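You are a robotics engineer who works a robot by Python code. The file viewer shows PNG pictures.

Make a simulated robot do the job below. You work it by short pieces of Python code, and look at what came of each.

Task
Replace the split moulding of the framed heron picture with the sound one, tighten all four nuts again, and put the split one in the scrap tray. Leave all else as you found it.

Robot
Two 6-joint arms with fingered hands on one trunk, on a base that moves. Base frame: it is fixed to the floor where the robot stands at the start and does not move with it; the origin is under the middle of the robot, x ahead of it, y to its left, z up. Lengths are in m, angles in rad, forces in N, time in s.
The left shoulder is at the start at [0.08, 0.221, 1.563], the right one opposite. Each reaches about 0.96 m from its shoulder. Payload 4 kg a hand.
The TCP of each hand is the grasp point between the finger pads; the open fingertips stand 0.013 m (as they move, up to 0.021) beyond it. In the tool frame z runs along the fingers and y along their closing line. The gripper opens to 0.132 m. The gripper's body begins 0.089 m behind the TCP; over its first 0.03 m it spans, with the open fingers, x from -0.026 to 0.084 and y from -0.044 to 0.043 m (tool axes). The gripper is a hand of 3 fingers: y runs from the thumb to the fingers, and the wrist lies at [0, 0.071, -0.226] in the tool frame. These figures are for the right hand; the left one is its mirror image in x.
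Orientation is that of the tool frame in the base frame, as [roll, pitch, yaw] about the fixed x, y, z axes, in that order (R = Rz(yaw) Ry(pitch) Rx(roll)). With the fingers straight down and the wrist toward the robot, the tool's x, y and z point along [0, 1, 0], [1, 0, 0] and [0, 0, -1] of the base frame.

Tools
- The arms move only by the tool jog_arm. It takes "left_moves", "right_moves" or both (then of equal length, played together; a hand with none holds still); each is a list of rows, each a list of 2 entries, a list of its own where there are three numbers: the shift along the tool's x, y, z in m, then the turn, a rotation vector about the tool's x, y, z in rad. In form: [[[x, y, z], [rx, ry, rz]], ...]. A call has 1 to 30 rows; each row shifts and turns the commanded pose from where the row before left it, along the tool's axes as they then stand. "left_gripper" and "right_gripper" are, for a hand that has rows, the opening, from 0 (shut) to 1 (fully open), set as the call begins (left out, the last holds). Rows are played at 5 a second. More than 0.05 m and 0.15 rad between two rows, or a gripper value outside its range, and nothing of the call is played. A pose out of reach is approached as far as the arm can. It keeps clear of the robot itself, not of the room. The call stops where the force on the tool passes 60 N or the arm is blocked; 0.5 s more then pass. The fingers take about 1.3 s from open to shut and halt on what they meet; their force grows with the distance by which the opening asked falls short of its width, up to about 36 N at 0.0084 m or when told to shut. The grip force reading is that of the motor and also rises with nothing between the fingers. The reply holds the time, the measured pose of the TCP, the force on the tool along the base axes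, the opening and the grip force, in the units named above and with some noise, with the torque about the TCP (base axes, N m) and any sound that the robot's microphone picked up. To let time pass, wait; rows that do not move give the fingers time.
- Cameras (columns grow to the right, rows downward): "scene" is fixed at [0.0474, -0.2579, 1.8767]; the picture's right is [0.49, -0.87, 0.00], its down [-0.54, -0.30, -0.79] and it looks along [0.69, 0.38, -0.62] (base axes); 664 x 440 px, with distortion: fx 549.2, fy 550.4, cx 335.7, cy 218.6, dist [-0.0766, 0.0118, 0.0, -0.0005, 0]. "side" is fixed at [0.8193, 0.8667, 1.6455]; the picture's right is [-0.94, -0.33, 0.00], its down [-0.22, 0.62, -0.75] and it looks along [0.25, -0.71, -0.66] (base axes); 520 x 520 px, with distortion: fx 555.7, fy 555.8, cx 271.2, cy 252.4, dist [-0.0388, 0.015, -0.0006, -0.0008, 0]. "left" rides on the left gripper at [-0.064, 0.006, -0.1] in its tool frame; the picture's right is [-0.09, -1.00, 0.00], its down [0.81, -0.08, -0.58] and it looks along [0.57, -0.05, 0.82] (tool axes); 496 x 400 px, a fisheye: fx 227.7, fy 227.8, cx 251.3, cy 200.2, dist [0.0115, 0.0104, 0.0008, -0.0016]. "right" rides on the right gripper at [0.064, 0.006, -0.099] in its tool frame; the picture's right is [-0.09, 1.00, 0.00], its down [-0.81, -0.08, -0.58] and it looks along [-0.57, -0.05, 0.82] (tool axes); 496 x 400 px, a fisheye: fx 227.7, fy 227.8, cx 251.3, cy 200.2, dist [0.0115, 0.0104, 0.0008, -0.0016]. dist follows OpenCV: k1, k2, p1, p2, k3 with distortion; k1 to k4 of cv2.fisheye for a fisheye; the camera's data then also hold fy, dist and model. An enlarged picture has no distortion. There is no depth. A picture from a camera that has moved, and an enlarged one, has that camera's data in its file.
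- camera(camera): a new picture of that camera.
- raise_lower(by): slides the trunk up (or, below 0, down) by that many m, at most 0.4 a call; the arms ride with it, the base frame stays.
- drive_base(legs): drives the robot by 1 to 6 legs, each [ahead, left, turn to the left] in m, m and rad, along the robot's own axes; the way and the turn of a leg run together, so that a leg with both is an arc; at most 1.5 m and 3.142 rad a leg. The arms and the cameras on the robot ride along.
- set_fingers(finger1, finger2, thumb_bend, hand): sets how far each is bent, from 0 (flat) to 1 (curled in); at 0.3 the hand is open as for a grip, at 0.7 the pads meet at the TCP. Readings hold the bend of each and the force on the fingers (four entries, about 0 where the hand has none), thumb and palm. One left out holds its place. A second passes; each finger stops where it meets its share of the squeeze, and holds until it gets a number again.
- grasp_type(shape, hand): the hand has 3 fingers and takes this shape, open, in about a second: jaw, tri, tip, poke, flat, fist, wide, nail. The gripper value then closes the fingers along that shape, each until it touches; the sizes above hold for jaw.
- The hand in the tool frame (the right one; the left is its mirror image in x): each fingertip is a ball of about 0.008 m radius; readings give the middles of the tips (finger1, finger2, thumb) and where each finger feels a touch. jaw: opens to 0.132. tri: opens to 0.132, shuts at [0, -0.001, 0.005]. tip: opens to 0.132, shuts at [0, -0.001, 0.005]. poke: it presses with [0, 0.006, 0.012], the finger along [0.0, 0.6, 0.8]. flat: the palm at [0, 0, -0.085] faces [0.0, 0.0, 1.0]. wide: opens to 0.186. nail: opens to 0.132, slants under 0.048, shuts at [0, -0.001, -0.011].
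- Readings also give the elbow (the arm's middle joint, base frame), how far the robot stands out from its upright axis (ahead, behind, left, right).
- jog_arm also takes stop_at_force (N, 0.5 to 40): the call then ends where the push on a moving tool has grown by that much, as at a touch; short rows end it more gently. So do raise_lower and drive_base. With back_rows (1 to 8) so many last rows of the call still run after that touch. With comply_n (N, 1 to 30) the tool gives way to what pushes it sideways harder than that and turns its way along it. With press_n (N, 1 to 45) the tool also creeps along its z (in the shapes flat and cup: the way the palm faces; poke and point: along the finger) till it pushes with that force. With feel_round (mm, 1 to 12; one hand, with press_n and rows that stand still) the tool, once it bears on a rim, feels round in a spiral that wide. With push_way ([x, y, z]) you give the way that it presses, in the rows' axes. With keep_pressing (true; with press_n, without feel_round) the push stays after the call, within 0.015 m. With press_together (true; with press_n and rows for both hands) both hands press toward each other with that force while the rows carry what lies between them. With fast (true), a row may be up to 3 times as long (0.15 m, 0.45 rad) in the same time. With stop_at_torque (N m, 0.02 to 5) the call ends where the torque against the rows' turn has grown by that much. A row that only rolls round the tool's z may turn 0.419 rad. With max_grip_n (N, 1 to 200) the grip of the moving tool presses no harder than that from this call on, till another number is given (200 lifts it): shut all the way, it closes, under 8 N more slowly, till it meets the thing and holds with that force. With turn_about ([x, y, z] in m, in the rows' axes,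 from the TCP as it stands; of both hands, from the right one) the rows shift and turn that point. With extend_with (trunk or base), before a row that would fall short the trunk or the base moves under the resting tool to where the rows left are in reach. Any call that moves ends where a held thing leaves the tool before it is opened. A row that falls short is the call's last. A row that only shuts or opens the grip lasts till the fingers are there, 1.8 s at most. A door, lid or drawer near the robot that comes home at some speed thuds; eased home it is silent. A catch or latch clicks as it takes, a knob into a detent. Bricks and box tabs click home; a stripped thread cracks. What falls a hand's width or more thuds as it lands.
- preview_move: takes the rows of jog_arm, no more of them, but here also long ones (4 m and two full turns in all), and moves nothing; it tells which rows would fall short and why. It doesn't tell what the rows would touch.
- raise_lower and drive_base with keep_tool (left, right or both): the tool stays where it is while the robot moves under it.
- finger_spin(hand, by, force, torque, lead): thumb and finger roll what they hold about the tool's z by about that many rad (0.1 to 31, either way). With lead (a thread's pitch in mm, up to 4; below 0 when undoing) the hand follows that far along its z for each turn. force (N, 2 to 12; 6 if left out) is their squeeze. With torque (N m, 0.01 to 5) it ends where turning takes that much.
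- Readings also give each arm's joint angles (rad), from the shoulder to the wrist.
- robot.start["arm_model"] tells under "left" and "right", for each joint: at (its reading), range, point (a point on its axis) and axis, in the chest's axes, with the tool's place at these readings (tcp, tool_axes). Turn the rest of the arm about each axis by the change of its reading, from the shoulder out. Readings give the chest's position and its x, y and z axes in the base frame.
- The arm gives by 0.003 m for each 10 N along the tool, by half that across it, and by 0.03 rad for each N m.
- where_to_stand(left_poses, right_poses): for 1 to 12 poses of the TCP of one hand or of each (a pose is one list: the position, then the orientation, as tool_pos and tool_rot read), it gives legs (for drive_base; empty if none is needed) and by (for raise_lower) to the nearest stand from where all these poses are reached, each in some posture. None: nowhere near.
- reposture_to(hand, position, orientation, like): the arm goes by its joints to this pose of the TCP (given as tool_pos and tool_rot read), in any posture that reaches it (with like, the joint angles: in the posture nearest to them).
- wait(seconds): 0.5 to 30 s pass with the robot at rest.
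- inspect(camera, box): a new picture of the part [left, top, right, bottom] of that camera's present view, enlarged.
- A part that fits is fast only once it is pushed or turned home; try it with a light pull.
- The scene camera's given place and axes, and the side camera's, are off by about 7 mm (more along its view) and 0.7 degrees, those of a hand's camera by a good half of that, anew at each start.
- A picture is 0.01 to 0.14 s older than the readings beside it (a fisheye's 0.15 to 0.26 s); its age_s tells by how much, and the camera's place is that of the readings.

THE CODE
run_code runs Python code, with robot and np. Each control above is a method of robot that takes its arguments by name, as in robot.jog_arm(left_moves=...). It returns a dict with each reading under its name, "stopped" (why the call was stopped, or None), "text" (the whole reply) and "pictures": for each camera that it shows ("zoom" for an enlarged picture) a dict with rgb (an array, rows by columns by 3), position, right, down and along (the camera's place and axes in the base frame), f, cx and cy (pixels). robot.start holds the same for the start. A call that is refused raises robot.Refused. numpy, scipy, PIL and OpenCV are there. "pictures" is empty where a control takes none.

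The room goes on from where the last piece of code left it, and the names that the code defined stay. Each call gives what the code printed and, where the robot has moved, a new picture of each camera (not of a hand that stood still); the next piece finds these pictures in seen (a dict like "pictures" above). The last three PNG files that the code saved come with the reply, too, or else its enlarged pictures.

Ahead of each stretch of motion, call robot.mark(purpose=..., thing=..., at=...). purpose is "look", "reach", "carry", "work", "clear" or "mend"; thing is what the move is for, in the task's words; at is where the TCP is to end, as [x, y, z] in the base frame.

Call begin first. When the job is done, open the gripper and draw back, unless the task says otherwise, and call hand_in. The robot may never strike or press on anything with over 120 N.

Request:
begin()

```text
The code runs in /workdir/runs/start0.
clock: 0.0
left_tool_pos: [0.7292, 0.221, 1.0332]
left_tool_rot: [2.643, 0.001, 1.569]
left_ft_force: [0.2, -0.4, 1.1]
left_ft_torque: [0.04, 0.0, -0.02]
left_width: 0.1319
left_grasp_force: 0.1
left_shape: jaw
left_bend: [0.3, 0.3, 0.3]
left_finger forces: [0.0, 0.0, 0.0, 0.0, 0.0, 0.0]
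left_fingertips: [[-0.0117, 0.0735, 0.0052], [0.0121, 0.0746, 0.0052], [0.0004, -0.0739, 0.0044]]
left_joint angles: [0.0, 0.639, 0.0, 0.99, 0.0, -1.826, 0.0]
left_elbow: [0.3347, 0.219, 1.2833]
right_tool_pos: [0.6231, -0.1225, 0.9812]
right_tool_rot: [-3.14, 0.0, 1.572]
right_ft_force: [-0.2, -0.9, 1.2]
right_ft_torque: [-0.03, -0.02, 0.03]
right_width: 0.1319
right_grasp_force: 0.0
right_shape: jaw
right_bend: [0.3, 0.3, 0.3]
right_finger forces: [0.1, 0.0, 0.1, 0.0, 0.0, 0.0]
right_fingertips: [[0.0119, 0.0741, 0.0054], [-0.0124, 0.0742, 0.0054], [0.0001, -0.0748, 0.0042]]
right_joint angles: [-0.157, 0.787, 0.0, 0.552, 0.112, -2.025, 0.171]
right_elbow: [0.3704, -0.1723, 1.3249]
trunk travel left (down, up): [-0.816, 0.024]
robot x, y, heading: [-0.0002, 0.0033, -0.003]
stands out: [0.807, 0.29, 0.293, 0.302]
chest position: [0.0058, 0.0008, 1.5635]
chest axes: [[1.0, 0.0, -0.0037], [0.0, 1.0, -0.0003], [0.0037, 0.0003, 1.0]]
at 0 s; pictures: scene, right, left, side
```

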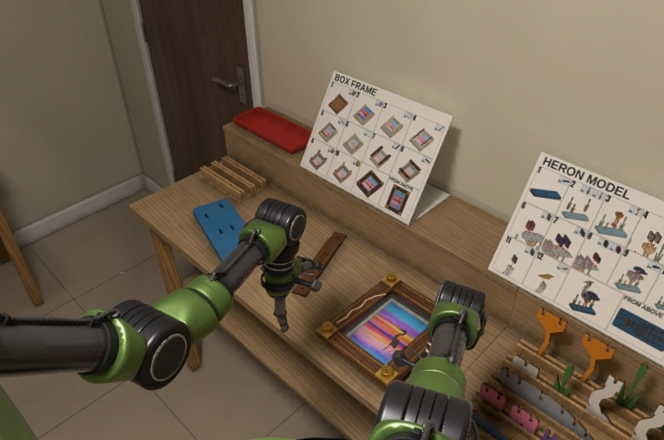

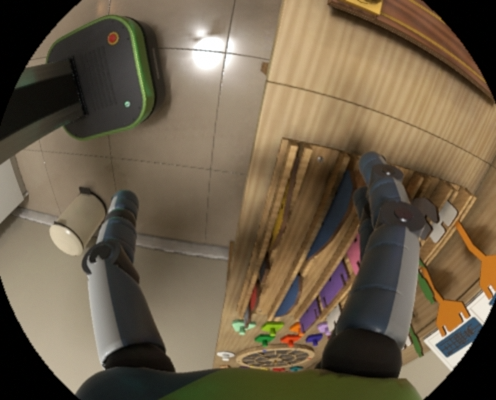

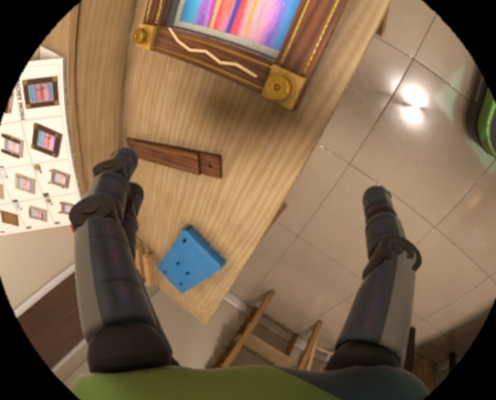

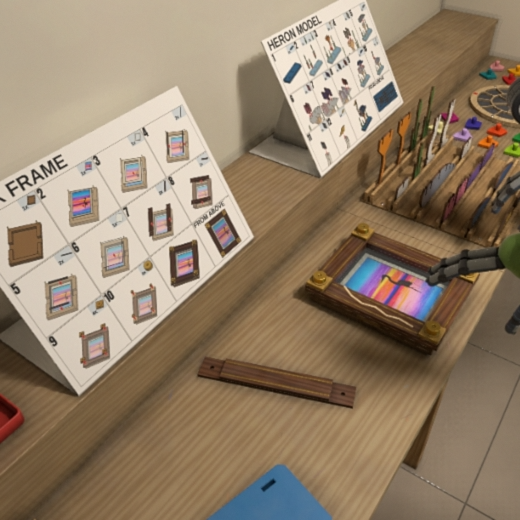

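```python
from PIL import Image
print(robot.start.keys())
for k,v in robot.start['pictures'].items():
    print(k,{a:(b if a!='rgb' else b.shape) for a,b in v.items()})
a=robot.inspect(camera='side',box=[290,210,490,370])
b=robot.inspect(camera='scene',box=[295,60,455,230])
c=robot.inspect(camera='side',box=[180,330,380,430])
print(a['text'])
```

```text
dict_keys(['stopped', 'text', 'clock', 'left_tool_pos', 'left_tool_rot', 'left_ft_force', 'left_ft_torque', 'left_width', 'left_grasp_force', 'left_shape', 'left_bend', 'left_finger forces', 'left_fingertips', 'left_joint angles', 'left_elbow', 'right_tool_pos', 'right_tool_rot', 'right_ft_force', 'right_ft_torque', 'right_width', 'right_grasp_force', 'right_shape', 'right_bend', 'right_finger forces', 'right_fingertips', 'right_joint angles', 'right_elbow', 'trunk travel left (down, up)', 'robot x, y, heading', 'stands out', 'chest position', 'chest axes', 'pictures', 'arm_model'])
scene {'position': array([ 0.0474, -0.2579,  1.8767]), 'right': array([ 0.487 , -0.8734,  0.    ]), 'down': array([-0.5383, -0.3001, -0.7875]), 'along': array([ 0.6878,  0.3835, -0.6163]), 'f': 549.2, 'cx': 335.7, 'cy': 218.6, 'fy': 550.4, 'dist': array([-0.0766,  0.0118,  0.    , -0.0005,  0.    ]), 'model': 'radial', 'age_s': 0.095, 'rgb': (440, 664, 3)}
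right {'position': array([ 0.6289, -0.0598,  1.0799]), 'right': array([ 9.957e-01, -9.270e-02, -8.000e-04]), 'down': array([-0.0753, -0.8142,  0.5758]), 'along': array([-0.054 , -0.5732, -0.8176]), 'f': 227.7, 'cx': 251.3, 'cy': 200.2, 'fy': 227.8, 'dist': array([ 0.0115,  0.0104,  0.0008, -0.0016]), 'model': 'fisheye', 'age_s': 0.191, 'rgb': (400, 496, 3)}
left {'position': array([0.6872, 0.157 , 1.1217]), 'right': array([-0.8752, -0.0922, -0.475 ]), 'down': array([-0.3404,  0.815 ,  0.469 ]), 'along': array([ 0.3439,  0.5721, -0.7446]), 'f': 227.7, 'cx': 251.3, 'cy': 200.2, 'fy': 227.8, 'dist': array([ 0.0115,  0.0104,  0.0008, -0.0016]), 'model': 'fisheye', 'age_s': 0.223, 'rgb': (400, 496, 3)}
side {'position': array([0.8193, 0.8667, 1.6455]), 'right': array([-0.9444, -0.3287,  0.    ]), 'down': array([-0.2164,  0.6219, -0.7526]), 'along': array([ 0.2474, -0.7108, -0.6585]), 'f': 555.7, 'cx': 271.2, 'cy': 252.4, 'fy': 555.8, 'dist': array([-0.0388,  0.015 , -0.0006, -0.0008,  0.    ]), 'model': 'radial', 'age_s': 0.098, 'rgb': (520, 520, 3)}
2.57 times; it has an f, cx and cy of its own
at 0 s; pictures: 002_zoom.png, 003_zoom.png, 004_zoom.png
```

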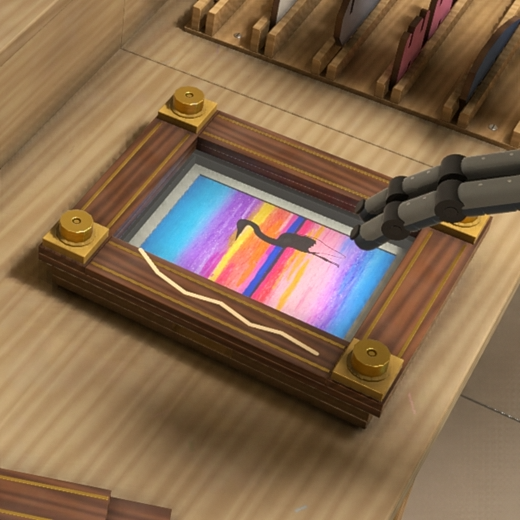

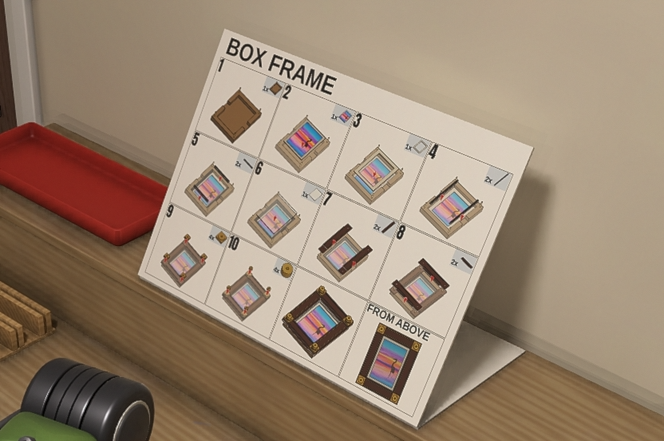

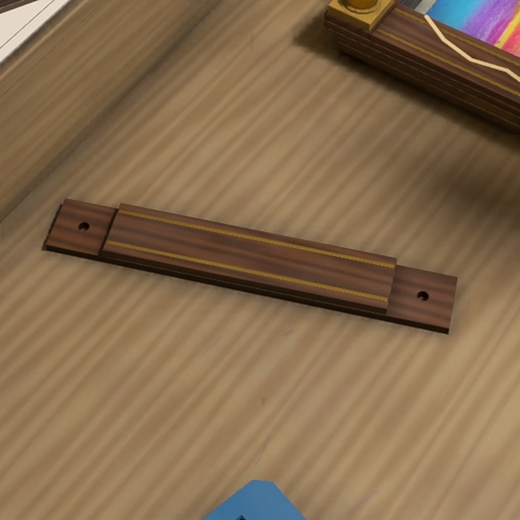

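```python
a=robot.inspect(camera='side',box=[130,160,250,280])
b=robot.inspect(camera='side',box=[60,240,220,380])
c=robot.inspect(camera='side',box=[0,110,200,320])
```

```text
at 0 s; pictures: 005_zoom.png, 006_zoom.png, 007_zoom.png
```

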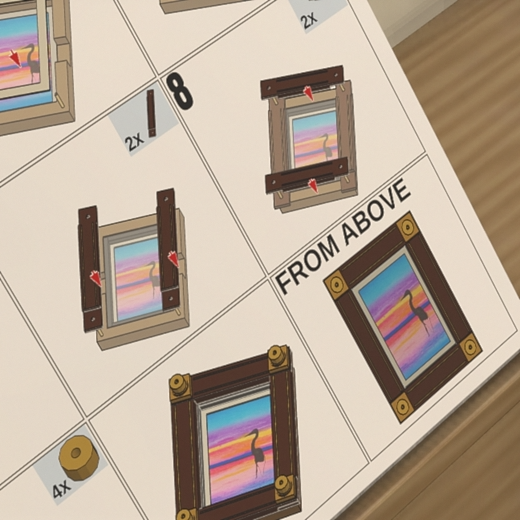

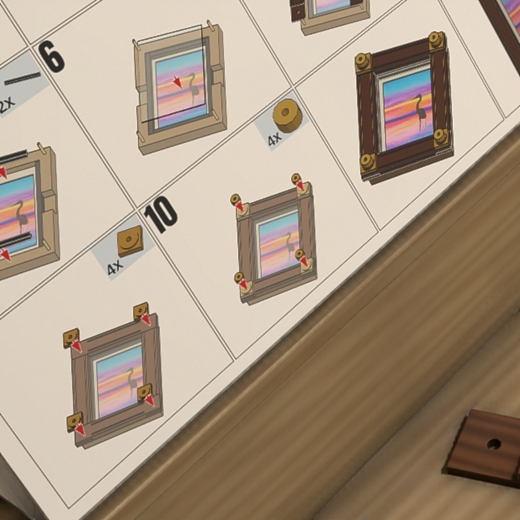

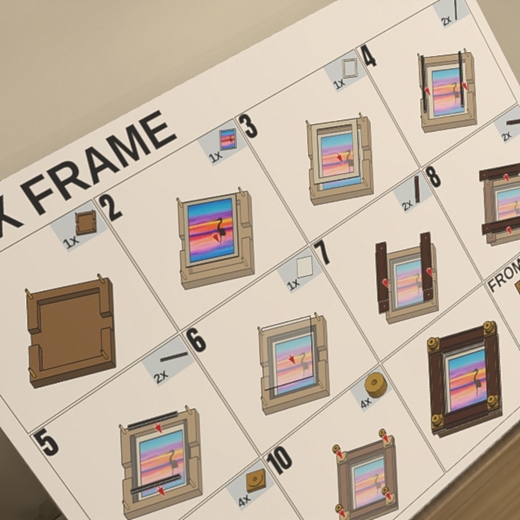

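```python
a=robot.inspect(camera='side',box=[395,290,475,370])
b=robot.inspect(camera='side',box=[290,245,370,325])
c=robot.inspect(camera='scene',box=[305,260,455,395])
```

```text
at 0 s; pictures: 008_zoom.png, 009_zoom.png, 010_zoom.png
```

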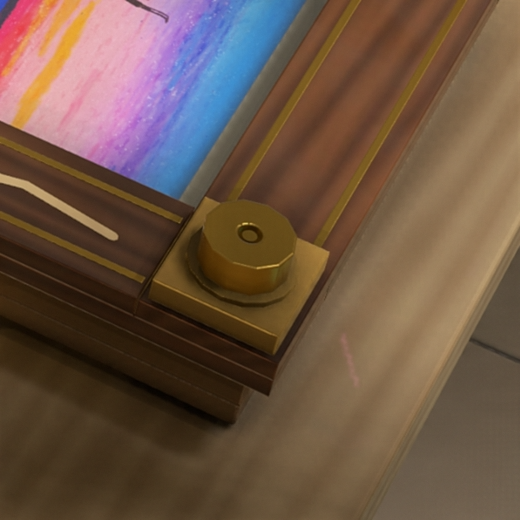

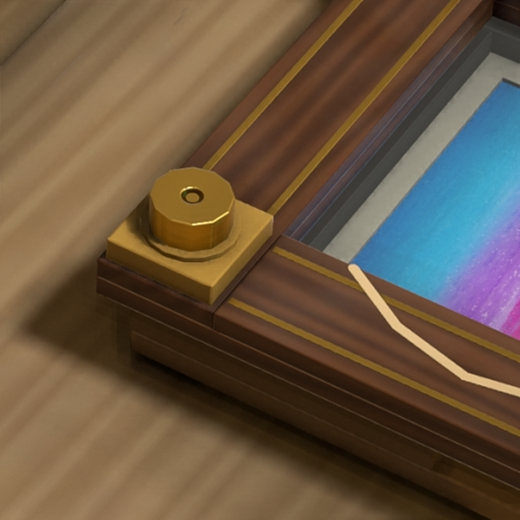

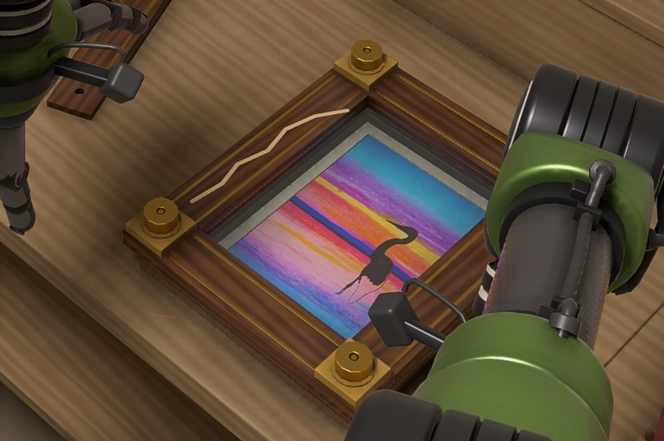

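```python
import cv2, pickle
from scipy.spatial.transform import Rotation as Rot
from scipy.optimize import least_squares
np.set_printoptions(precision=4,suppress=True,linewidth=150)
def camR(p): return np.array([p['right'],p['down'],p['along']]).T
def Kmat(p): return np.array([[p['f'],0,p['cx']],[0,p.get('fy',p['f']),p['cy']],[0,0,1.]])
def ray_c(p,uv):
    uv=np.array(uv,float).reshape(1,1,2)
    m=p.get('model')
    if m=='fisheye':
        n=cv2.fisheye.undistortPoints(uv,Kmat(p),np.array(p['dist'],float)).ravel()
    elif m=='radial':
        n=cv2.undistortPoints(uv,Kmat(p),np.array(p['dist'],float)).ravel()
    else:
        n=np.array([(uv[0,0,0]-p['cx'])/p['f'],(uv[0,0,1]-p['cy'])/p.get('fy',p['f'])])
    d=np.array([n[0],n[1],1.]); return d/np.linalg.norm(d)
def ray(p,uv): return np.array(p['position']),camR(p)@ray_c(p,uv)
def onz(p,uv,z):
    o,d=ray(p,uv); return o+d*(z-o[2])/d[2]
def proj(p,X):
    X=np.array(X,float).reshape(-1,3)
    c=(X-np.array(p['position']))@camR(p)
    m=p.get('model')
    if m=='fisheye':
        return cv2.fisheye.projectPoints(c.reshape(-1,1,3),np.zeros(3),np.zeros(3),Kmat(p),np.array(p['dist'],float))[0].reshape(-1,2)
    if m=='radial':
        return cv2.projectPoints(c,np.zeros(3),np.zeros(3),Kmat(p),np.array(p['dist'],float))[0].reshape(-1,2)
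    return np.c_[p['f']*c[:,0]/c[:,2]+p['cx'],p.get('fy',p['f'])*c[:,1]/c[:,2]+p['cy']]
def tri(obs):
    A=np.zeros((3,3));b=np.zeros(3);rs=[]
    for p,uv in obs:
        o,d=ray(p,uv);M=np.eye(3)-np.outer(d,d);A+=M;b+=M@o;rs.append((o,M))
    X=np.linalg.solve(A,b)
    return X,[float(np.linalg.norm(M@(X-o))) for o,M in rs]
def zoom(cam,box):
    return robot.inspect(camera=cam,box=[int(round(x)) for x in box])['pictures']['zoom']
Z={}
Z['side_frame']=zoom('side',[290,210,490,370])
Z['scene_frame']=zoom('scene',[305,260,455,395])
Z['left_frame']=zoom('left',[120,0,330,130])
for k,v in Z.items(): print(k,{a:(b if a!='rgb' else b.shape) for a,b in v.items()})
print(robot.start['arm_model'])
```

```text
side_frame {'position': array([0.8193, 0.8667, 1.6455]), 'right': array([-0.9444, -0.3287,  0.    ]), 'down': array([-0.2164,  0.6219, -0.7526]), 'along': array([ 0.2474, -0.7108, -0.6585]), 'f': 1430.9, 'cx': -48.4, 'cy': 162.0, 'age_s': 0.098, 'rgb': (520, 520, 3)}
scene_frame {'position': array([ 0.0474, -0.2579,  1.8767]), 'right': array([ 0.487 , -0.8734,  0.    ]), 'down': array([-0.5383, -0.3001, -0.7875]), 'along': array([ 0.6878,  0.3835, -0.6163]), 'f': 1768.9, 'cx': 187.3, 'cy': -133.2, 'age_s': 0.095, 'rgb': (441, 664, 3)}
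left_frame {'position': array([0.6872, 0.157 , 1.1217]), 'right': array([-0.8752, -0.0922, -0.475 ]), 'down': array([-0.3404,  0.815 ,  0.469 ]), 'along': array([ 0.3439,  0.5721, -0.7446]), 'f': 354.7, 'cx': 322.3, 'cy': 550.2, 'age_s': 0.223, 'rgb': (496, 496, 3)}
{'left': {'at': [0.0, 0.63914, 0.0, 0.99013, 0.0, -1.82492, 0.00052], 'range': [[-1.8675, 1.8675], [-1.15192, 2.16421], [0.0, 0.0], [0.03491, 2.56563], [-2.86234, 2.86234], [-2.00713, 2.00713], [-3.00197, 3.00197]], 'point': [[0.0738, 0.2204, 0.1041], [0.0742, 0.2204, 0.0005], [0.1416, 0.2204, -0.0896], [0.3294, 0.2205, -0.2769], [0.441, 0.2205, -0.3079], [0.6731, 0.2205, -0.2935], [0.6597, 0.2205, -0.3622]], 'axis': [[-0.0037, -0.0003, 1.0], [0.0001, -1.0, -0.0003], [0.0, 0.0, 0.0], [0.0001, -1.0, -0.0003], [-0.9981, 0.0, -0.0623], [0.0, -1.0, -0.0002], [0.1906, -0.0002, 0.9817]], 'slides': [False, False, False, False, False, False, False], 'tcp': [0.7207, 0.2206, -0.5251], 'tool_axes': [[-0.0005, 1.0, 0.0003], [0.8745, 0.0003, 0.485], [0.485, 0.0005, -0.8745]]}, 'right': {'at': [-0.15708, 0.78627, 0.0, 0.55187, 0.11188, -2.02545, 0.17034], 'range': [[-1.8675, 1.8675], [-1.15192, 2.16421], [0.0, 0.0], [0.03491, 2.56563], [-2.86234, 2.86234], [-2.00713, 2.00713], [-3.00197, 3.00197]], 'point': [[0.0738, -0.2213, 0.104], [0.0742, -0.2213, 0.0004], [0.1531, -0.2088, -0.0788], [0.3637, -0.1755, -0.2366], [0.4604, -0.1602, -0.2984], [0.6842, -0.1247, -0.3511], [0.6395, -0.1247, -0.405]], 'axis': [[0.0037, 0.0003, -1.0], [0.1565, -0.9877, 0.0003], [0.0, 0.0, 0.0], [0.1565, -0.9877, 0.0003], [0.9619, 0.1524, -0.2269], [0.1305, -0.9855, -0.1084], [-0.6381, 0.0002, -0.77]], 'slides': [False, False, False, False, False, False, False], 'tcp': [0.6148, -0.1247, -0.5772], 'tool_axes': [[0.0, 1.0, 0.0002], [1.0, 0.0, 0.0061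], [0.0061, 0.0002, -1.0]]}}
at 0 s; pictures: 011_zoom.png, 012_zoom.png, 013_zoom.png
```

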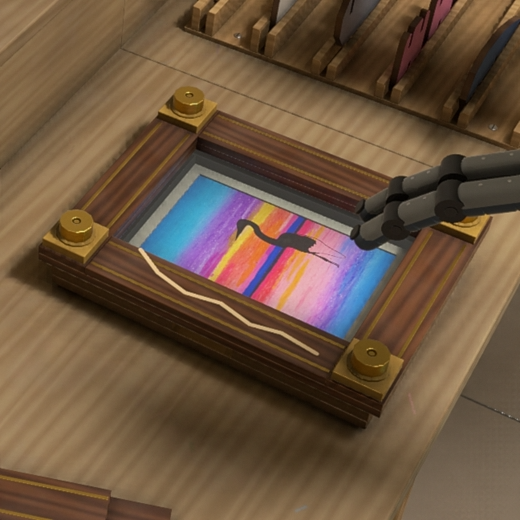

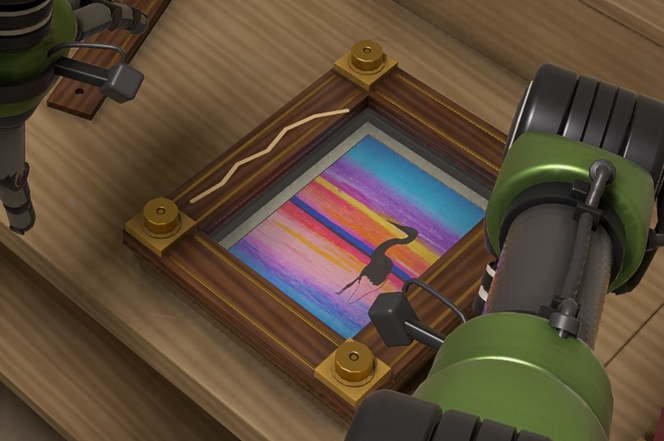

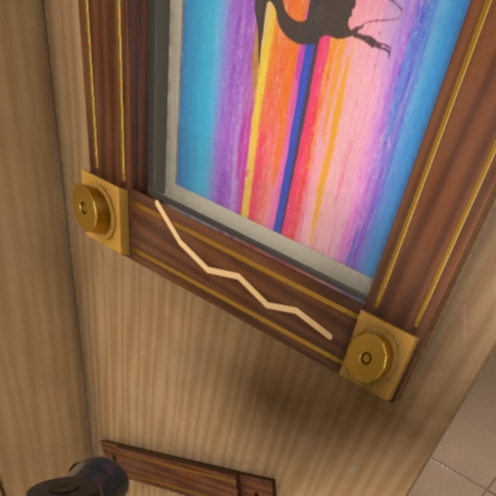

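```python
S,C,L=Z['side_frame'],Z['scene_frame'],Z['left_frame']
for n,ob in {'NL':[(S,(371,352)),(C,(161,211)),(L,(366,358))],'FL':[(S,(76,221)),(C,(367,50)),(L,(82,208))]}.items():
    print(n,tri(ob),tri(ob[:2]),tri(ob[1:]),tri([ob[0],ob[2]]))
Z['side_sp']=zoom('side',[180,330,380,430])
Z['left_sp']=zoom('left',[115,110,235,210])
Z['scene_sp']=zoom('scene',[280,220,360,305])
```

```text
NL (array([0.7663, 0.172 , 0.9169]), [0.0029579333072099435, 0.007659995033745971, 0.008212316706669234]) (array([0.7651, 0.1658, 0.914 ]), [0.0024562003769612217, 0.0024562003769610236]) (array([0.784 , 0.18  , 0.8873]), [0.004826221404931563, 0.004826221404931392]) (array([0.7645, 0.1791, 0.9261]), [0.00044857514058038153, 0.00044857514058042213])
FL (array([0.9871, 0.1127, 0.914 ]), [0.0031653167493036222, 0.006655265714290256, 0.008309889874609094]) (array([0.9868, 0.1066, 0.9127]), [0.0015741530672759667, 0.0015741530672763215]) (array([1.012 , 0.1162, 0.8933]), [0.003452288047008633, 0.003452288047008592]) (array([0.9822, 0.12  , 0.9204]), [0.0028900605152606396, 0.002890060515260739])
at 0 s; pictures: 014_zoom.png, 015_zoom.png, 016_zoom.png
```

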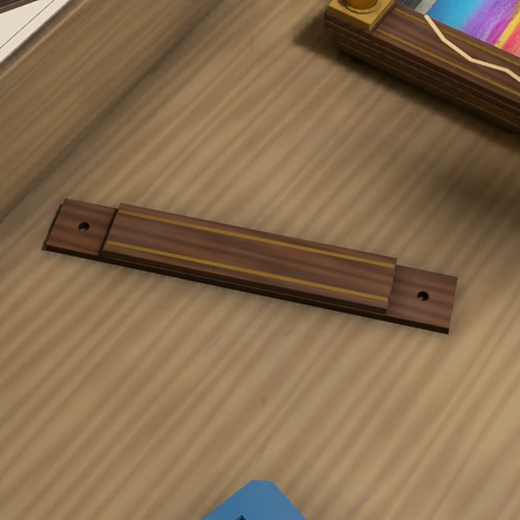

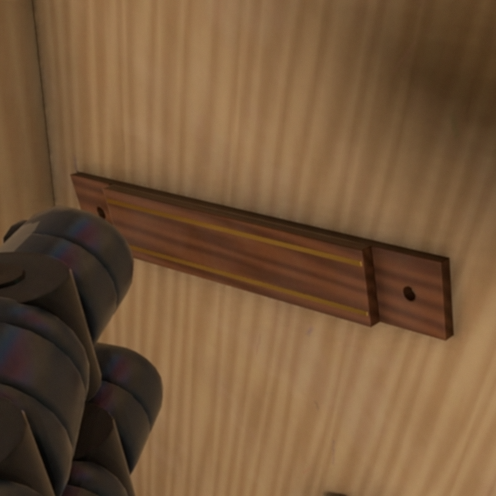

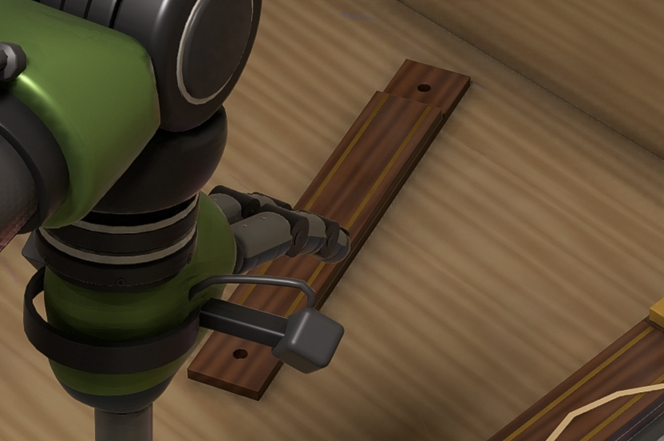

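```python
def Rof(rpy): return Rot.from_euler('xyz',rpy).as_matrix()
def tips(r,h):
    return np.array(r[h+'_tool_pos'])+np.array(r[h+'_fingertips'])@Rof(r[h+'_tool_rot']).T
st=robot.start
P0=st['pictures']
for h in('left','right'):
    T=tips(st,h);print(h,T,'\nside',proj(P0['side'],T),'\nscene',proj(P0['scene'],T))
from PIL import ImageDraw
def show(p,pts=None,name='a.png',scale=1,crop=None,lines=None,uv=None):
    im=Image.fromarray(np.ascontiguousarray(p['rgb']).astype(np.uint8))
    x0,y0=0,0
    if crop is not None:
        im=im.crop(crop);x0,y0=crop[:2]
    im=im.resize((int(im.width*scale),int(im.height*scale)),Image.BICUBIC)
    d=ImageDraw.Draw(im)
    f=lambda q:((q[0]-x0+.5)*scale-.5,(q[1]-y0+.5)*scale-.5)
    qs=[]
    if pts is not None: qs+=list(proj(p,pts))
    if uv is not None: qs+=list(uv)
    for q in qs:
        x,y=f(q);d.line([x-5,y,x+5,y],fill=(0,255,0));d.line([x,y-5,x,y+5],fill=(0,255,0))
    if lines is not None:
        for ln in lines:
            d.line([f(q) for q in proj(p,ln)],fill=(0,255,255))
    if name: im.save(name)
    return im
Z['side_tipL']=zoom('side',[410,240,490,320])
Z['scene_tipL']=zoom('scene',[255,270,345,345])
Z['side_tipR']=zoom('side',[460,160,520,240])
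show(Z['side_tipL'],tips(st,'left'),'a.png');show(Z['scene_tipL'],tips(st,'left'),'b.png');show(Z['side_tipR'],tips(st,'right'),'c.png')
```

```text
left [[0.7962 0.2092 1.0638]
 [0.7972 0.233  1.0643]
 [0.6664 0.2215 0.994 ]] 
side [[427.1291 274.5973]
 [424.4646 284.559 ]
 [502.3797 331.5879]] 
scene [[315.8121 263.1978]
 [306.7224 259.1556]
 [280.0663 322.2859]]
right [[ 0.6972 -0.1105  0.9757]
 [ 0.6973 -0.1348  0.9757]
 [ 0.5483 -0.1225  0.9771]] 
side [[489.1674 213.783 ]
 [489.6571 206.9332]
 [567.8405 224.9695]] 
scene [[432.1412 381.1285]
 [443.9073 386.1331]
 [407.1813 445.7363]]
at 0 s; pictures: a.png, b.png, c.png
```

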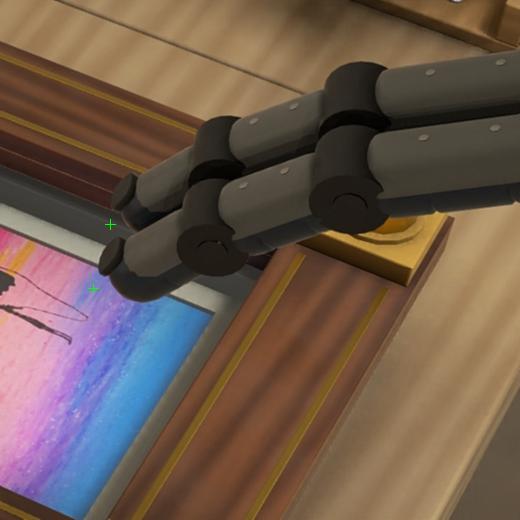

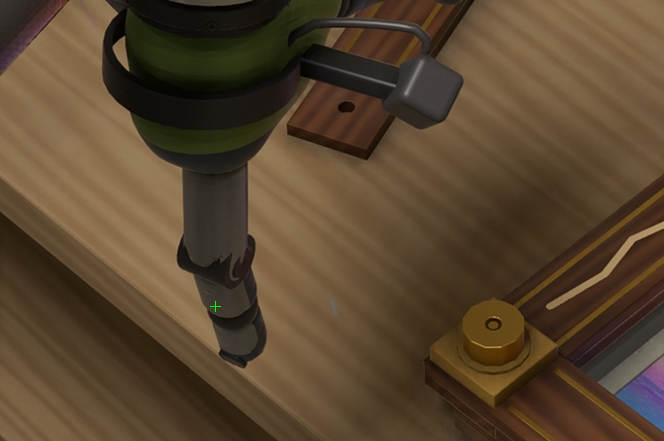

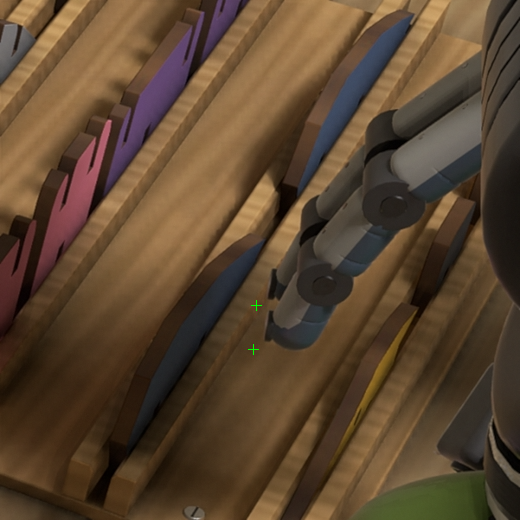

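```python
Z['scene_tray']=zoom('scene',[215,95,335,205])
Z['side_tray']=zoom('side',[0,330,130,480])
Z['side_sheet']=zoom('side',[160,0,420,260])
```

```text
at 0 s; pictures: 020_zoom.png, 021_zoom.png, 022_zoom.png
```

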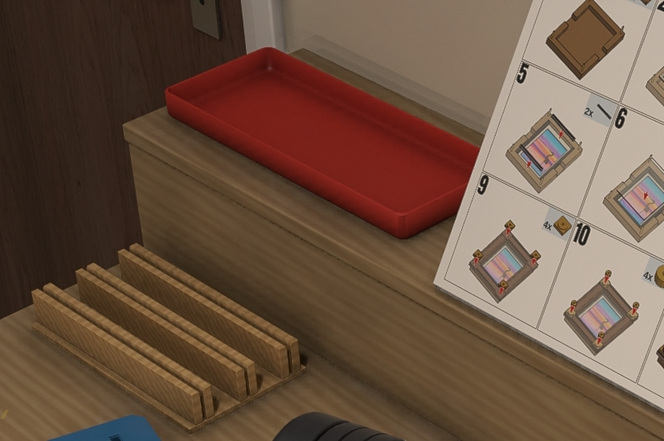

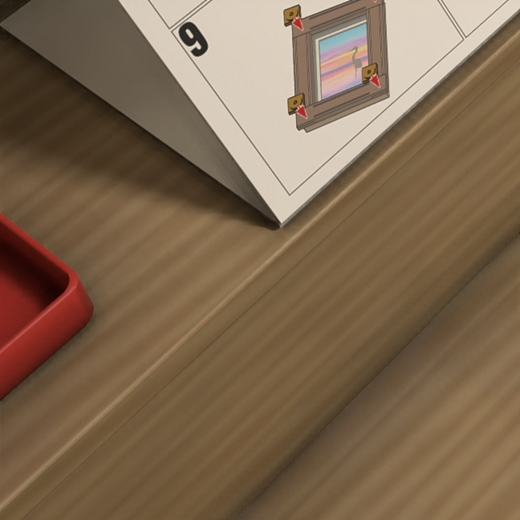

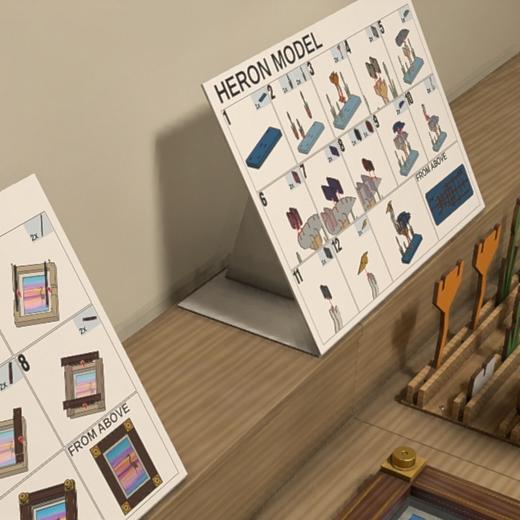

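```python
Z['scene_sheet']=zoom('scene',[295,60,455,230])
Z['scene_sheet2']=zoom('scene',[470,140,664,400])
Z['right_frame']=zoom('right',[290,0,430,90])
```

```text
at 0 s; pictures: 023_zoom.png, 024_zoom.png, 025_zoom.png
```

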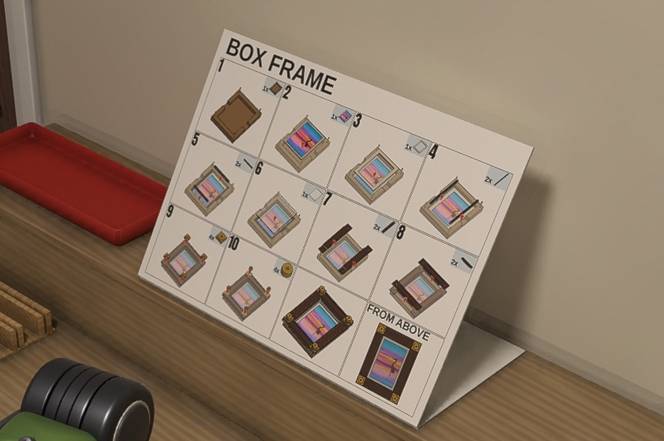

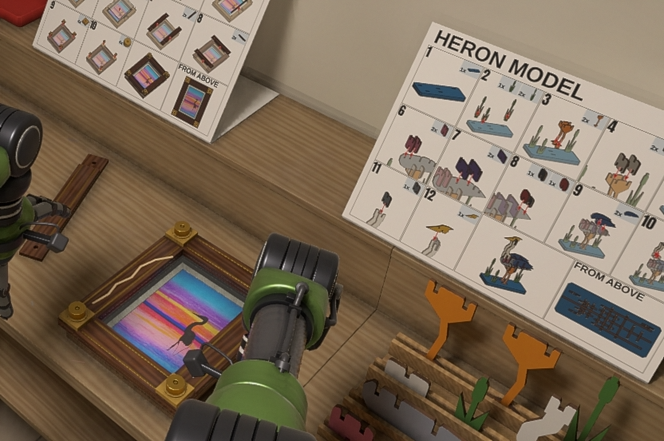

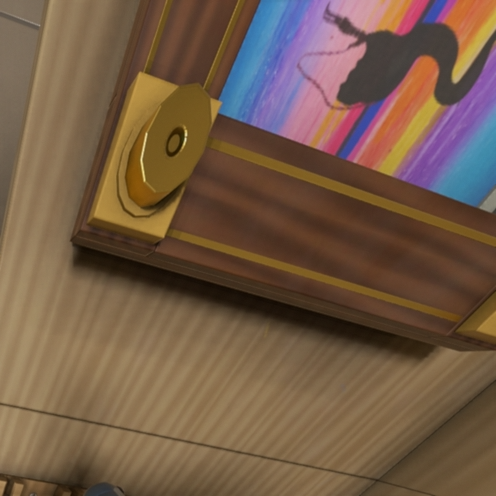

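```python
CAL={k:np.zeros(6) for k in('scene','side','left','right')}
def cor(p,cam,c=None):
    c=CAL[cam] if c is None else c
    R=camR(p); R2=R@Rot.from_rotvec(c[3:]).as_matrix()
    q=dict(p); q['position']=np.array(p['position'])+R@c[:3]
    q['right'],q['down'],q['along']=R2.T
    return q
OBS=[]  # (cam,pic,name,uv,sig_px)
KNOWN={}
def ob(cam,p,d,s=1.0):
    for n,uv in d.items(): OBS.append((cam,p,n,np.array(uv,float),s))
TL,TR=tips(st,'left'),tips(st,'right')
KNOWN.update(l1=TL[0],l2=TL[1],lt=TL[2],r1=TR[0],r2=TR[1])
ob('side',Z['side_tipL'],dict(l2=(137,273),l1=(148,208)),5)
ob('side',Z['side_tipR'],dict(r1=(294,323),r2=(297,280)),6)
ob('scene',Z['scene_tipL'],dict(lt=(243,338)),5)
ob('scene',Z['scene_tipL'],dict(NL=(493,324),spN=(346,107),spNa=(288,125),spNb=(367,149)),1.5)
ob('side',Z['side_frame'],dict(NL=(371,352),FL=(76,221),FR=(188,94),crF=(140,250),crN=(317,353)),1)
ob('scene',Z['scene_frame'],dict(NL=(161,211),FL=(367,50),NR=(353,356),crF=(348,111),crN=(192,202)),1)
ob('left',Z['left_frame'],dict(NL=(366,358),FL=(82,208),crF=(157,202),crN=(330,337)),1)
ob('right',Z['right_frame'],dict(NR=(175,142)),1.5)
ob('side',Z['side_sp'],dict(spF=(84,227),spN=(423,296),spNb=(457,277),spNa=(449,328),spFb=(66,199)),1)
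ob('left',Z['left_sp'],dict(spF=(101,213),spN=(409,294),spNb=(443,262),spNa=(446,339),spFb=(71,175)),1.5)
ob('scene',Z['scene_sp'],dict(spF=(424,88),spN=(240,354),spNa=(188,370),spNb=(260,391),spFb=(470,76)),1.5)
ob('side',Z['side_sheet'],dict(shTR=(34,174),shBR=(187,474),h_TL=(202,84),h_BL=(321,355)),1.5)
ob('side',Z['side_tray'],dict(shBL=(280,224)),2)
ob('scene',Z['scene_sheet'],dict(shTR=(533,148),shBR=(417,427),shBL=(138,274)),1.5)
ob('scene',Z['scene_sheet2'],dict(h_TL=(432,22),h_BL=(342,215)),1.5)
LM={}
def BA(obs,extra=None,verbose=True):
    names=sorted({o[2] for o in obs if o[2] not in KNOWN})
    for n in names:
        if n not in LM:
            oo=[(cor(o[1],o[0]),o[3]) for o in obs if o[2]==n]
            LM[n]=tri(oo)[0] if len({tuple(np.round(o[0]['position'],3)) for o in oo})>1 else onz(*oo[0],0.91)
    cams=list(CAL)
    x0=np.r_[np.concatenate([CAL[c] for c in cams]),np.concatenate([LM[n] for n in names])]
    pre=[(o[0],camR(o[1]),np.array(o[1]['position']),o[2],ray_c(o[1],o[3]),o[4]/o[1]['f']) for o in obs]
    def un(x):
        return {c:x[6*i:6*i+6] for i,c in enumerate(cams)},{**KNOWN,**{n:x[24+3*i:27+3*i] for i,n in enumerate(names)}}
    def res(x):
        c,l=un(x);r=[]
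        Rc={k:Rot.from_rotvec(v[3:]).as_matrix() for k,v in c.items()}
        for cam,R,p,n,d,s in pre:
            v=Rc[cam].T@(R.T@(l[n]-p)-c[cam][:3])
            v=v/np.linalg.norm(v)
            r+=list((v-d)/np.hypot(s,0.0008 if cam in('left','right') else 0))
        for k in cams:
            sp,sr=(0.006,0.009) if k in('scene','side') else (0.003,0.005)
            r+=list(c[k][:3]/sp)+list(c[k][3:]/sr)
        if extra: r+=list(extra(l))
        return np.array(r)
    s=least_squares(res,x0,x_scale=0.001,loss='soft_l1',f_scale=2)
    c,l=un(s.x);CAL.update(c);LM.update({n:l[n] for n in names})
    r=res(s.x)
    if verbose:
        for k in cams: print(k,CAL[k])
        e=np.linalg.norm(r[:3*len(obs)].reshape(-1,3),axis=1)
        print('rms',np.sqrt((e**2).mean()),[(o[0],o[2],round(float(x),1)) for o,x in zip(obs,e) if x>2.5])
    return names
def ex(l):
    r=[(l[n][2]-l['NL'][2])/0.0005 for n in('FL','FR','NR')]
    r+=list((l['FR']-l['FL']-l['NR']+l['NL'])/0.0005)
    r+=[np.dot(l['FL']-l['NL'],l['NR']-l['NL'])/0.2/0.0005]
    r+=[(l[n][2]-l['spN'][2])/0.0005 for n in('spF','spNa','spNb','spFb')]
    r+=[(l['crF'][2]-l['crN'][2])/0.0005,(l['shBL'][2]-l['shBR'][2])/0.001]
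    r+=[(np.linalg.norm(l['spF']-l['spN'])-np.linalg.norm(l['FL']-l['NL']))/0.0005]
    return r
for n in BA(OBS,ex): print(n,LM[n])
print(np.linalg.norm(LM['FL']-LM['NL']),np.linalg.norm(LM['NR']-LM['NL']),np.linalg.norm(LM['spNa']-LM['spNb']))
```

```text
scene [-0.0024 -0.0042 -0.0008  0.0038 -0.0041  0.0072]
side [-0.0017 -0.      0.0015 -0.0031 -0.0079  0.0083]
left [-0.0019 -0.001  -0.0022  0.0004 -0.0044 -0.0029]
right [ 0.0035 -0.0008 -0.0052  0.0019  0.0018  0.0011]
rms 0.4771945364721558 []
FL [0.9936 0.1187 0.9147]
FR [ 0.9468 -0.0536  0.9147]
NL [0.7729 0.1788 0.9147]
NR [0.7259 0.0065 0.9147]
crF [0.9453 0.1118 0.8938]
crN [0.8069 0.1725 0.894 ]
h_BL [ 1.0544 -0.1017  0.9851]
h_TL [ 1.1976 -0.1411  1.2438]
shBL [1.231  0.5342 0.9861]
shBR [1.1196 0.1313 0.9859]
shTR [1.2627 0.0919 1.2441]
spF [1.1212 0.3445 0.8582]
spFb [1.1424 0.3268 0.8582]
spN [0.8933 0.3247 0.8583]
spNa [0.872  0.3419 0.8581]
spNb [0.8757 0.3029 0.8582]
0.22878781807100032 0.1785951973199951 0.03919561003101167
at 0 s; pictures: none, as the robot has not moved
```

```python
def ortho(p,cam,z,xr,yr,res=0.001,name=None,grid=0.1,pts=None):
    q=cor(p,cam)
    xs=np.arange(xr[1],xr[0],-res);ys=np.arange(yr[1],yr[0],-res)
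    X,Y=np.meshgrid(xs,ys,indexing='ij')
    P=np.c_[X.ravel(),Y.ravel(),np.full(X.size,z)]
    uv=proj(q,P).reshape(len(xs),len(ys),2).astype(np.float32)
    ok=((P-q['position'])@q['along']>0).reshape(len(xs),len(ys))
    im=cv2.remap(np.ascontiguousarray(p['rgb']).astype(np.uint8),uv[...,0],uv[...,1],cv2.INTER_CUBIC);im[~ok]=0
    I=Image.fromarray(im);d=ImageDraw.Draw(I)
    if grid:
        for x in np.arange(np.ceil(xr[0]/grid)*grid,xr[1],grid):
            d.line([0,(xr[1]-x)/res,I.width,(xr[1]-x)/res],fill=(0,200,200));d.text((2,(xr[1]-x)/res),'%.3f'%x,fill=(255,255,0))
        for y in np.arange(np.ceil(yr[0]/grid)*grid,yr[1],grid):
            d.line([(yr[1]-y)/res,0,(yr[1]-y)/res,I.height],fill=(0,200,200));d.text(((yr[1]-y)/res+2,2),'%.3f'%y,fill=(255,255,0))
    if pts is not None:
        for P_ in pts:
            x,y=(yr[1]-P_[1])/res,(xr[1]-P_[0])/res
            d.line([x-5,y,x+5,y],fill=(0,255,0));d.line([x,y-5,x,y+5],fill=(0,255,0))
    if name: I.save(name)
    return I
ortho(P0['side'],'side',0.85,(0.55,1.35),(-0.4,0.7),0.0012,'a.png')
ortho(P0['scene'],'scene',0.85,(0.55,1.35),(-0.4,1.0),0.0014,'b.png')
ortho(P0['scene'],'scene',1.01,(0.95,1.6),(0.3,1.1),0.001,'c.png')
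```

```text
at 0 s; pictures: a.png, b.png, c.png
```

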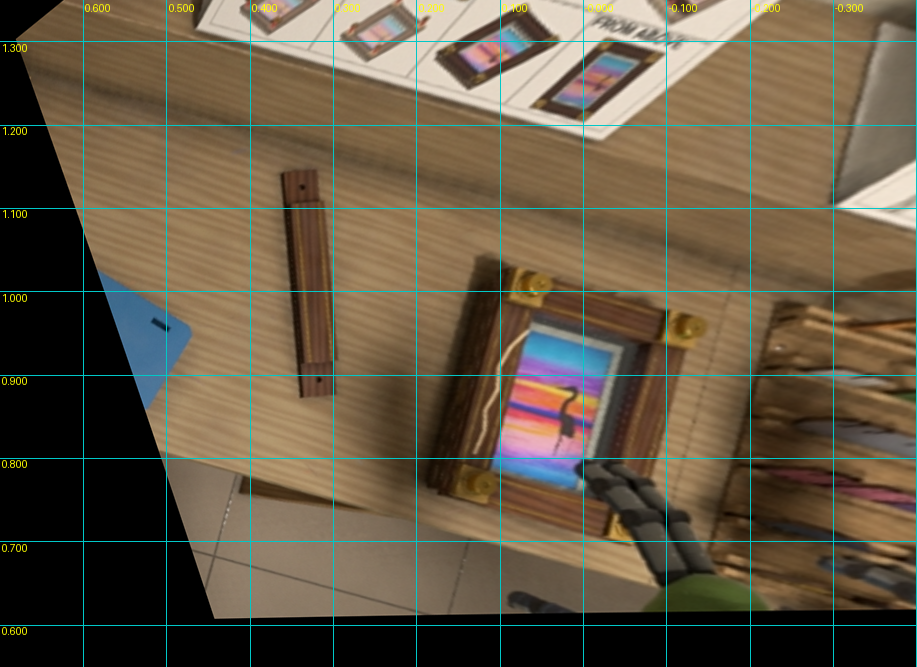

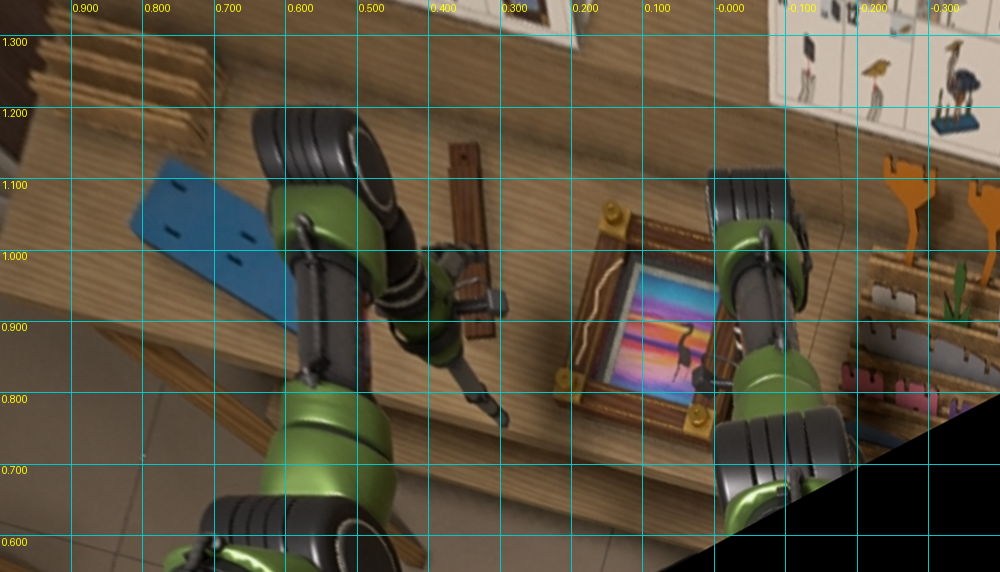

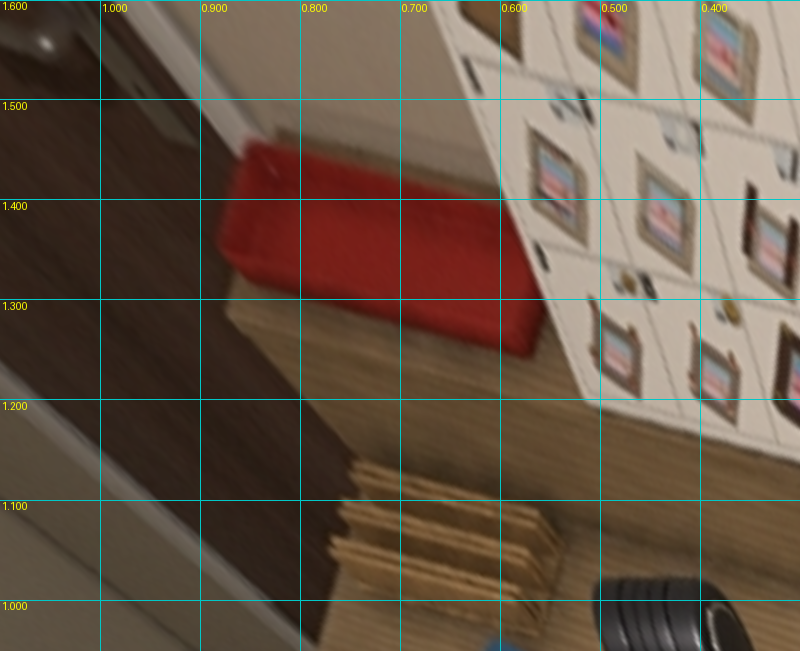

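```python
import time
AM=robot.start['arm_model']
JI=[0,1,3,4,5,6]
def fk(h,q,full=False):
    m=AM[h];R=np.eye(3);t=np.zeros(3);pts=[]
    for i in JI:
        a=np.array(m['axis'][i]);a/=np.linalg.norm(a);p=np.array(m['point'][i])
        pts.append(R@p+t)
        Ri=Rot.from_rotvec(a*(q[i]-m['at'][i])).as_matrix()
        t=R@(p-Ri@p)+t;R=R@Ri
    P=R@np.array(m['tcp'])+t;Rt=R@np.array(m['tool_axes']).T
    return (P,Rt,pts) if full else (P,Rt)
def ik(h,P,Rt,q0):
    def f(x):
        q=np.zeros(7);q[JI]=x;p,r=fk(h,q)
        return np.r_[p-P,0.3*Rot.from_matrix(r@Rt.T).as_rotvec()]
    s=least_squares(f,np.array(q0)[JI],method='lm')
    q=np.zeros(7);q[JI]=s.x
    rg=np.array(AM[h]['range'])[JI]
    return q,np.linalg.norm(s.fun),np.min(np.minimum(s.x-rg[:,0],rg[:,1]-s.x))
d=(LM['FL']-LM['NL']+LM['FR']-LM['NR']);TH=np.arctan2(d[1],d[0]);print(np.degrees(TH))
U=np.array([np.cos(TH),np.sin(TH),0]);V=np.array([-np.sin(TH),np.cos(TH),0]);O=LM['NL']*[1,1,0]
def W(u,v,z): return O+u*U+v*V+[0,0,z]
def uvz(P): P=np.array(P);return np.array([(P-O)@U,(P-O)@V,P[2]])
def Rdown(a):
    # tool y points at angle a (base frame), z down
    y=np.array([np.cos(a),np.sin(a),0]);z=np.array([0,0,-1.]);return np.array([np.cross(y,z),y,z]).T
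print('robot',uvz([0,0,0]))
sd,sc=cor(P0['side'],'side'),cor(P0['scene'],'scene')
for n,uv in dict(e1=(440,385),e2=(370,520),e3=(480,318),rb1=(190,352),rb2=(335,228),blue=(281,465),rack=(361,221)).items(): print(n,uvz(onz(sd,uv,0.85)))
for n in('spN','spF','shBR','shTR','h_BL','h_TL'):print(n,uvz(LM[n]))
# yaw sweep for both hands, robot square to the bench
def chest(bu,bv,cz): return W(bu,bv,cz),Rot.from_euler('z',TH).as_matrix()
def sweep(h,P,ch):
    c,Rc=ch;out=[]
    for sgn in(1,-1):
        q=np.array([0,0.3,0,0.8,0,-1.6,0.])
        for a in range(0,181,30):
            q,e,m=ik(h,Rc.T@(P-c),Rc.T@Rdown(TH+sgn*np.radians(a)),q)
            out.append((sgn*a,round(e,3),round(m,2)))
    return sorted(set(out))
for cz in(1.56,1.45):
  ch=chest(-0.42,0,cz)
  for h,u,v in(('left',0,0),('left',.229,0),('right',0,-.179),('right',.229,-.179)):
    print(cz,h,u,v,' '.join('%d:%s'%(a,'X' if e>0.002 else m) for a,e,m in sweep(h,W(u,v,0.905),ch)))
```

```text
-15.24076942078122
robot [-0.6987 -0.3757  0.    ]
e1 [-0.0487  0.059   0.85  ]
e2 [-0.0535  0.3289  0.85  ]
e3 [-0.0546 -0.1282  0.85  ]
rb1 [0.3521 0.2424 0.85  ]
rb2 [ 0.3109 -0.213   0.85  ]
blue [0.096  0.3303 0.85  ]
rack [ 0.2737 -0.2687  0.85  ]
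spN [0.0779 0.1724 0.8583]
spF [0.2925 0.2514 0.8582]
shBR [0.347  0.0453 0.9859]
shTR [0.4954 0.0449 1.2441]
h_BL [ 0.3454 -0.1967  0.9851]
h_TL [ 0.4939 -0.197   1.2438]
1.56 left 0 0 -180:0.7 -150:0.67 -120:0.35 -90:0.09 -60:-0.08 -30:-0.13 0:-0.06 30:0.13 60:0.41 90:0.73 120:0.58 150:-0.21 180:-0.97
1.56 left 0.229 0 -180:-0.33 -150:-0.04 -120:X -90:X -60:X -30:X 0:X 30:X 60:X 90:X 120:0.56 150:0.16 180:-0.81
1.56 right 0 -0.179 -180:-0.35 -150:0.51 -120:0.76 -90:0.42 -60:0.12 -30:-0.09 0:-0.19 30:-0.15 60:0.01 90:0.27 120:0.6 150:0.81 180:0.07
1.56 right 0.229 -0.179 -180:-0.27 -150:0.59 -120:0.77 -90:0.35 -60:X -30:X 0:X 30:X 60:X 90:X 120:0.69 150:0.79 180:-0.01
1.45 left 0 0 -180:0.54 -150:0.42 -120:0.11 -90:-0.18 -60:-0.39 -30:-0.46 0:-0.36 30:-0.13 60:0.16 90:0.48 120:0.44 150:-0.2 180:-0.82
1.45 left 0.229 0 -180:-0.8 -150:-0.67 -120:-0.44 -90:0.04 -60:X -30:X 0:X 30:X 60:-0.22 90:-0.55 120:-0.74 150:-0.83 180:-1.8
1.45 right 0 -0.179 -180:-0.3 -150:0.38 -120:0.5 -90:0.17 -60:-0.14 -30:-0.38 0:-0.51 30:-0.46 60:-0.26 90:0.02 120:0.35 150:0.51 180:0.02
1.45 right 0.229 -0.179 -180:-1.01 -150:-0.98 -120:-0.86 -90:-0.66 -60:-0.42 -30:-0.14 0:0.09 30:0.02 60:0.09 90:0.3 120:0.57 150:0.59 180:-0.04
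at 0 s; pictures: none, as the robot has not moved
```

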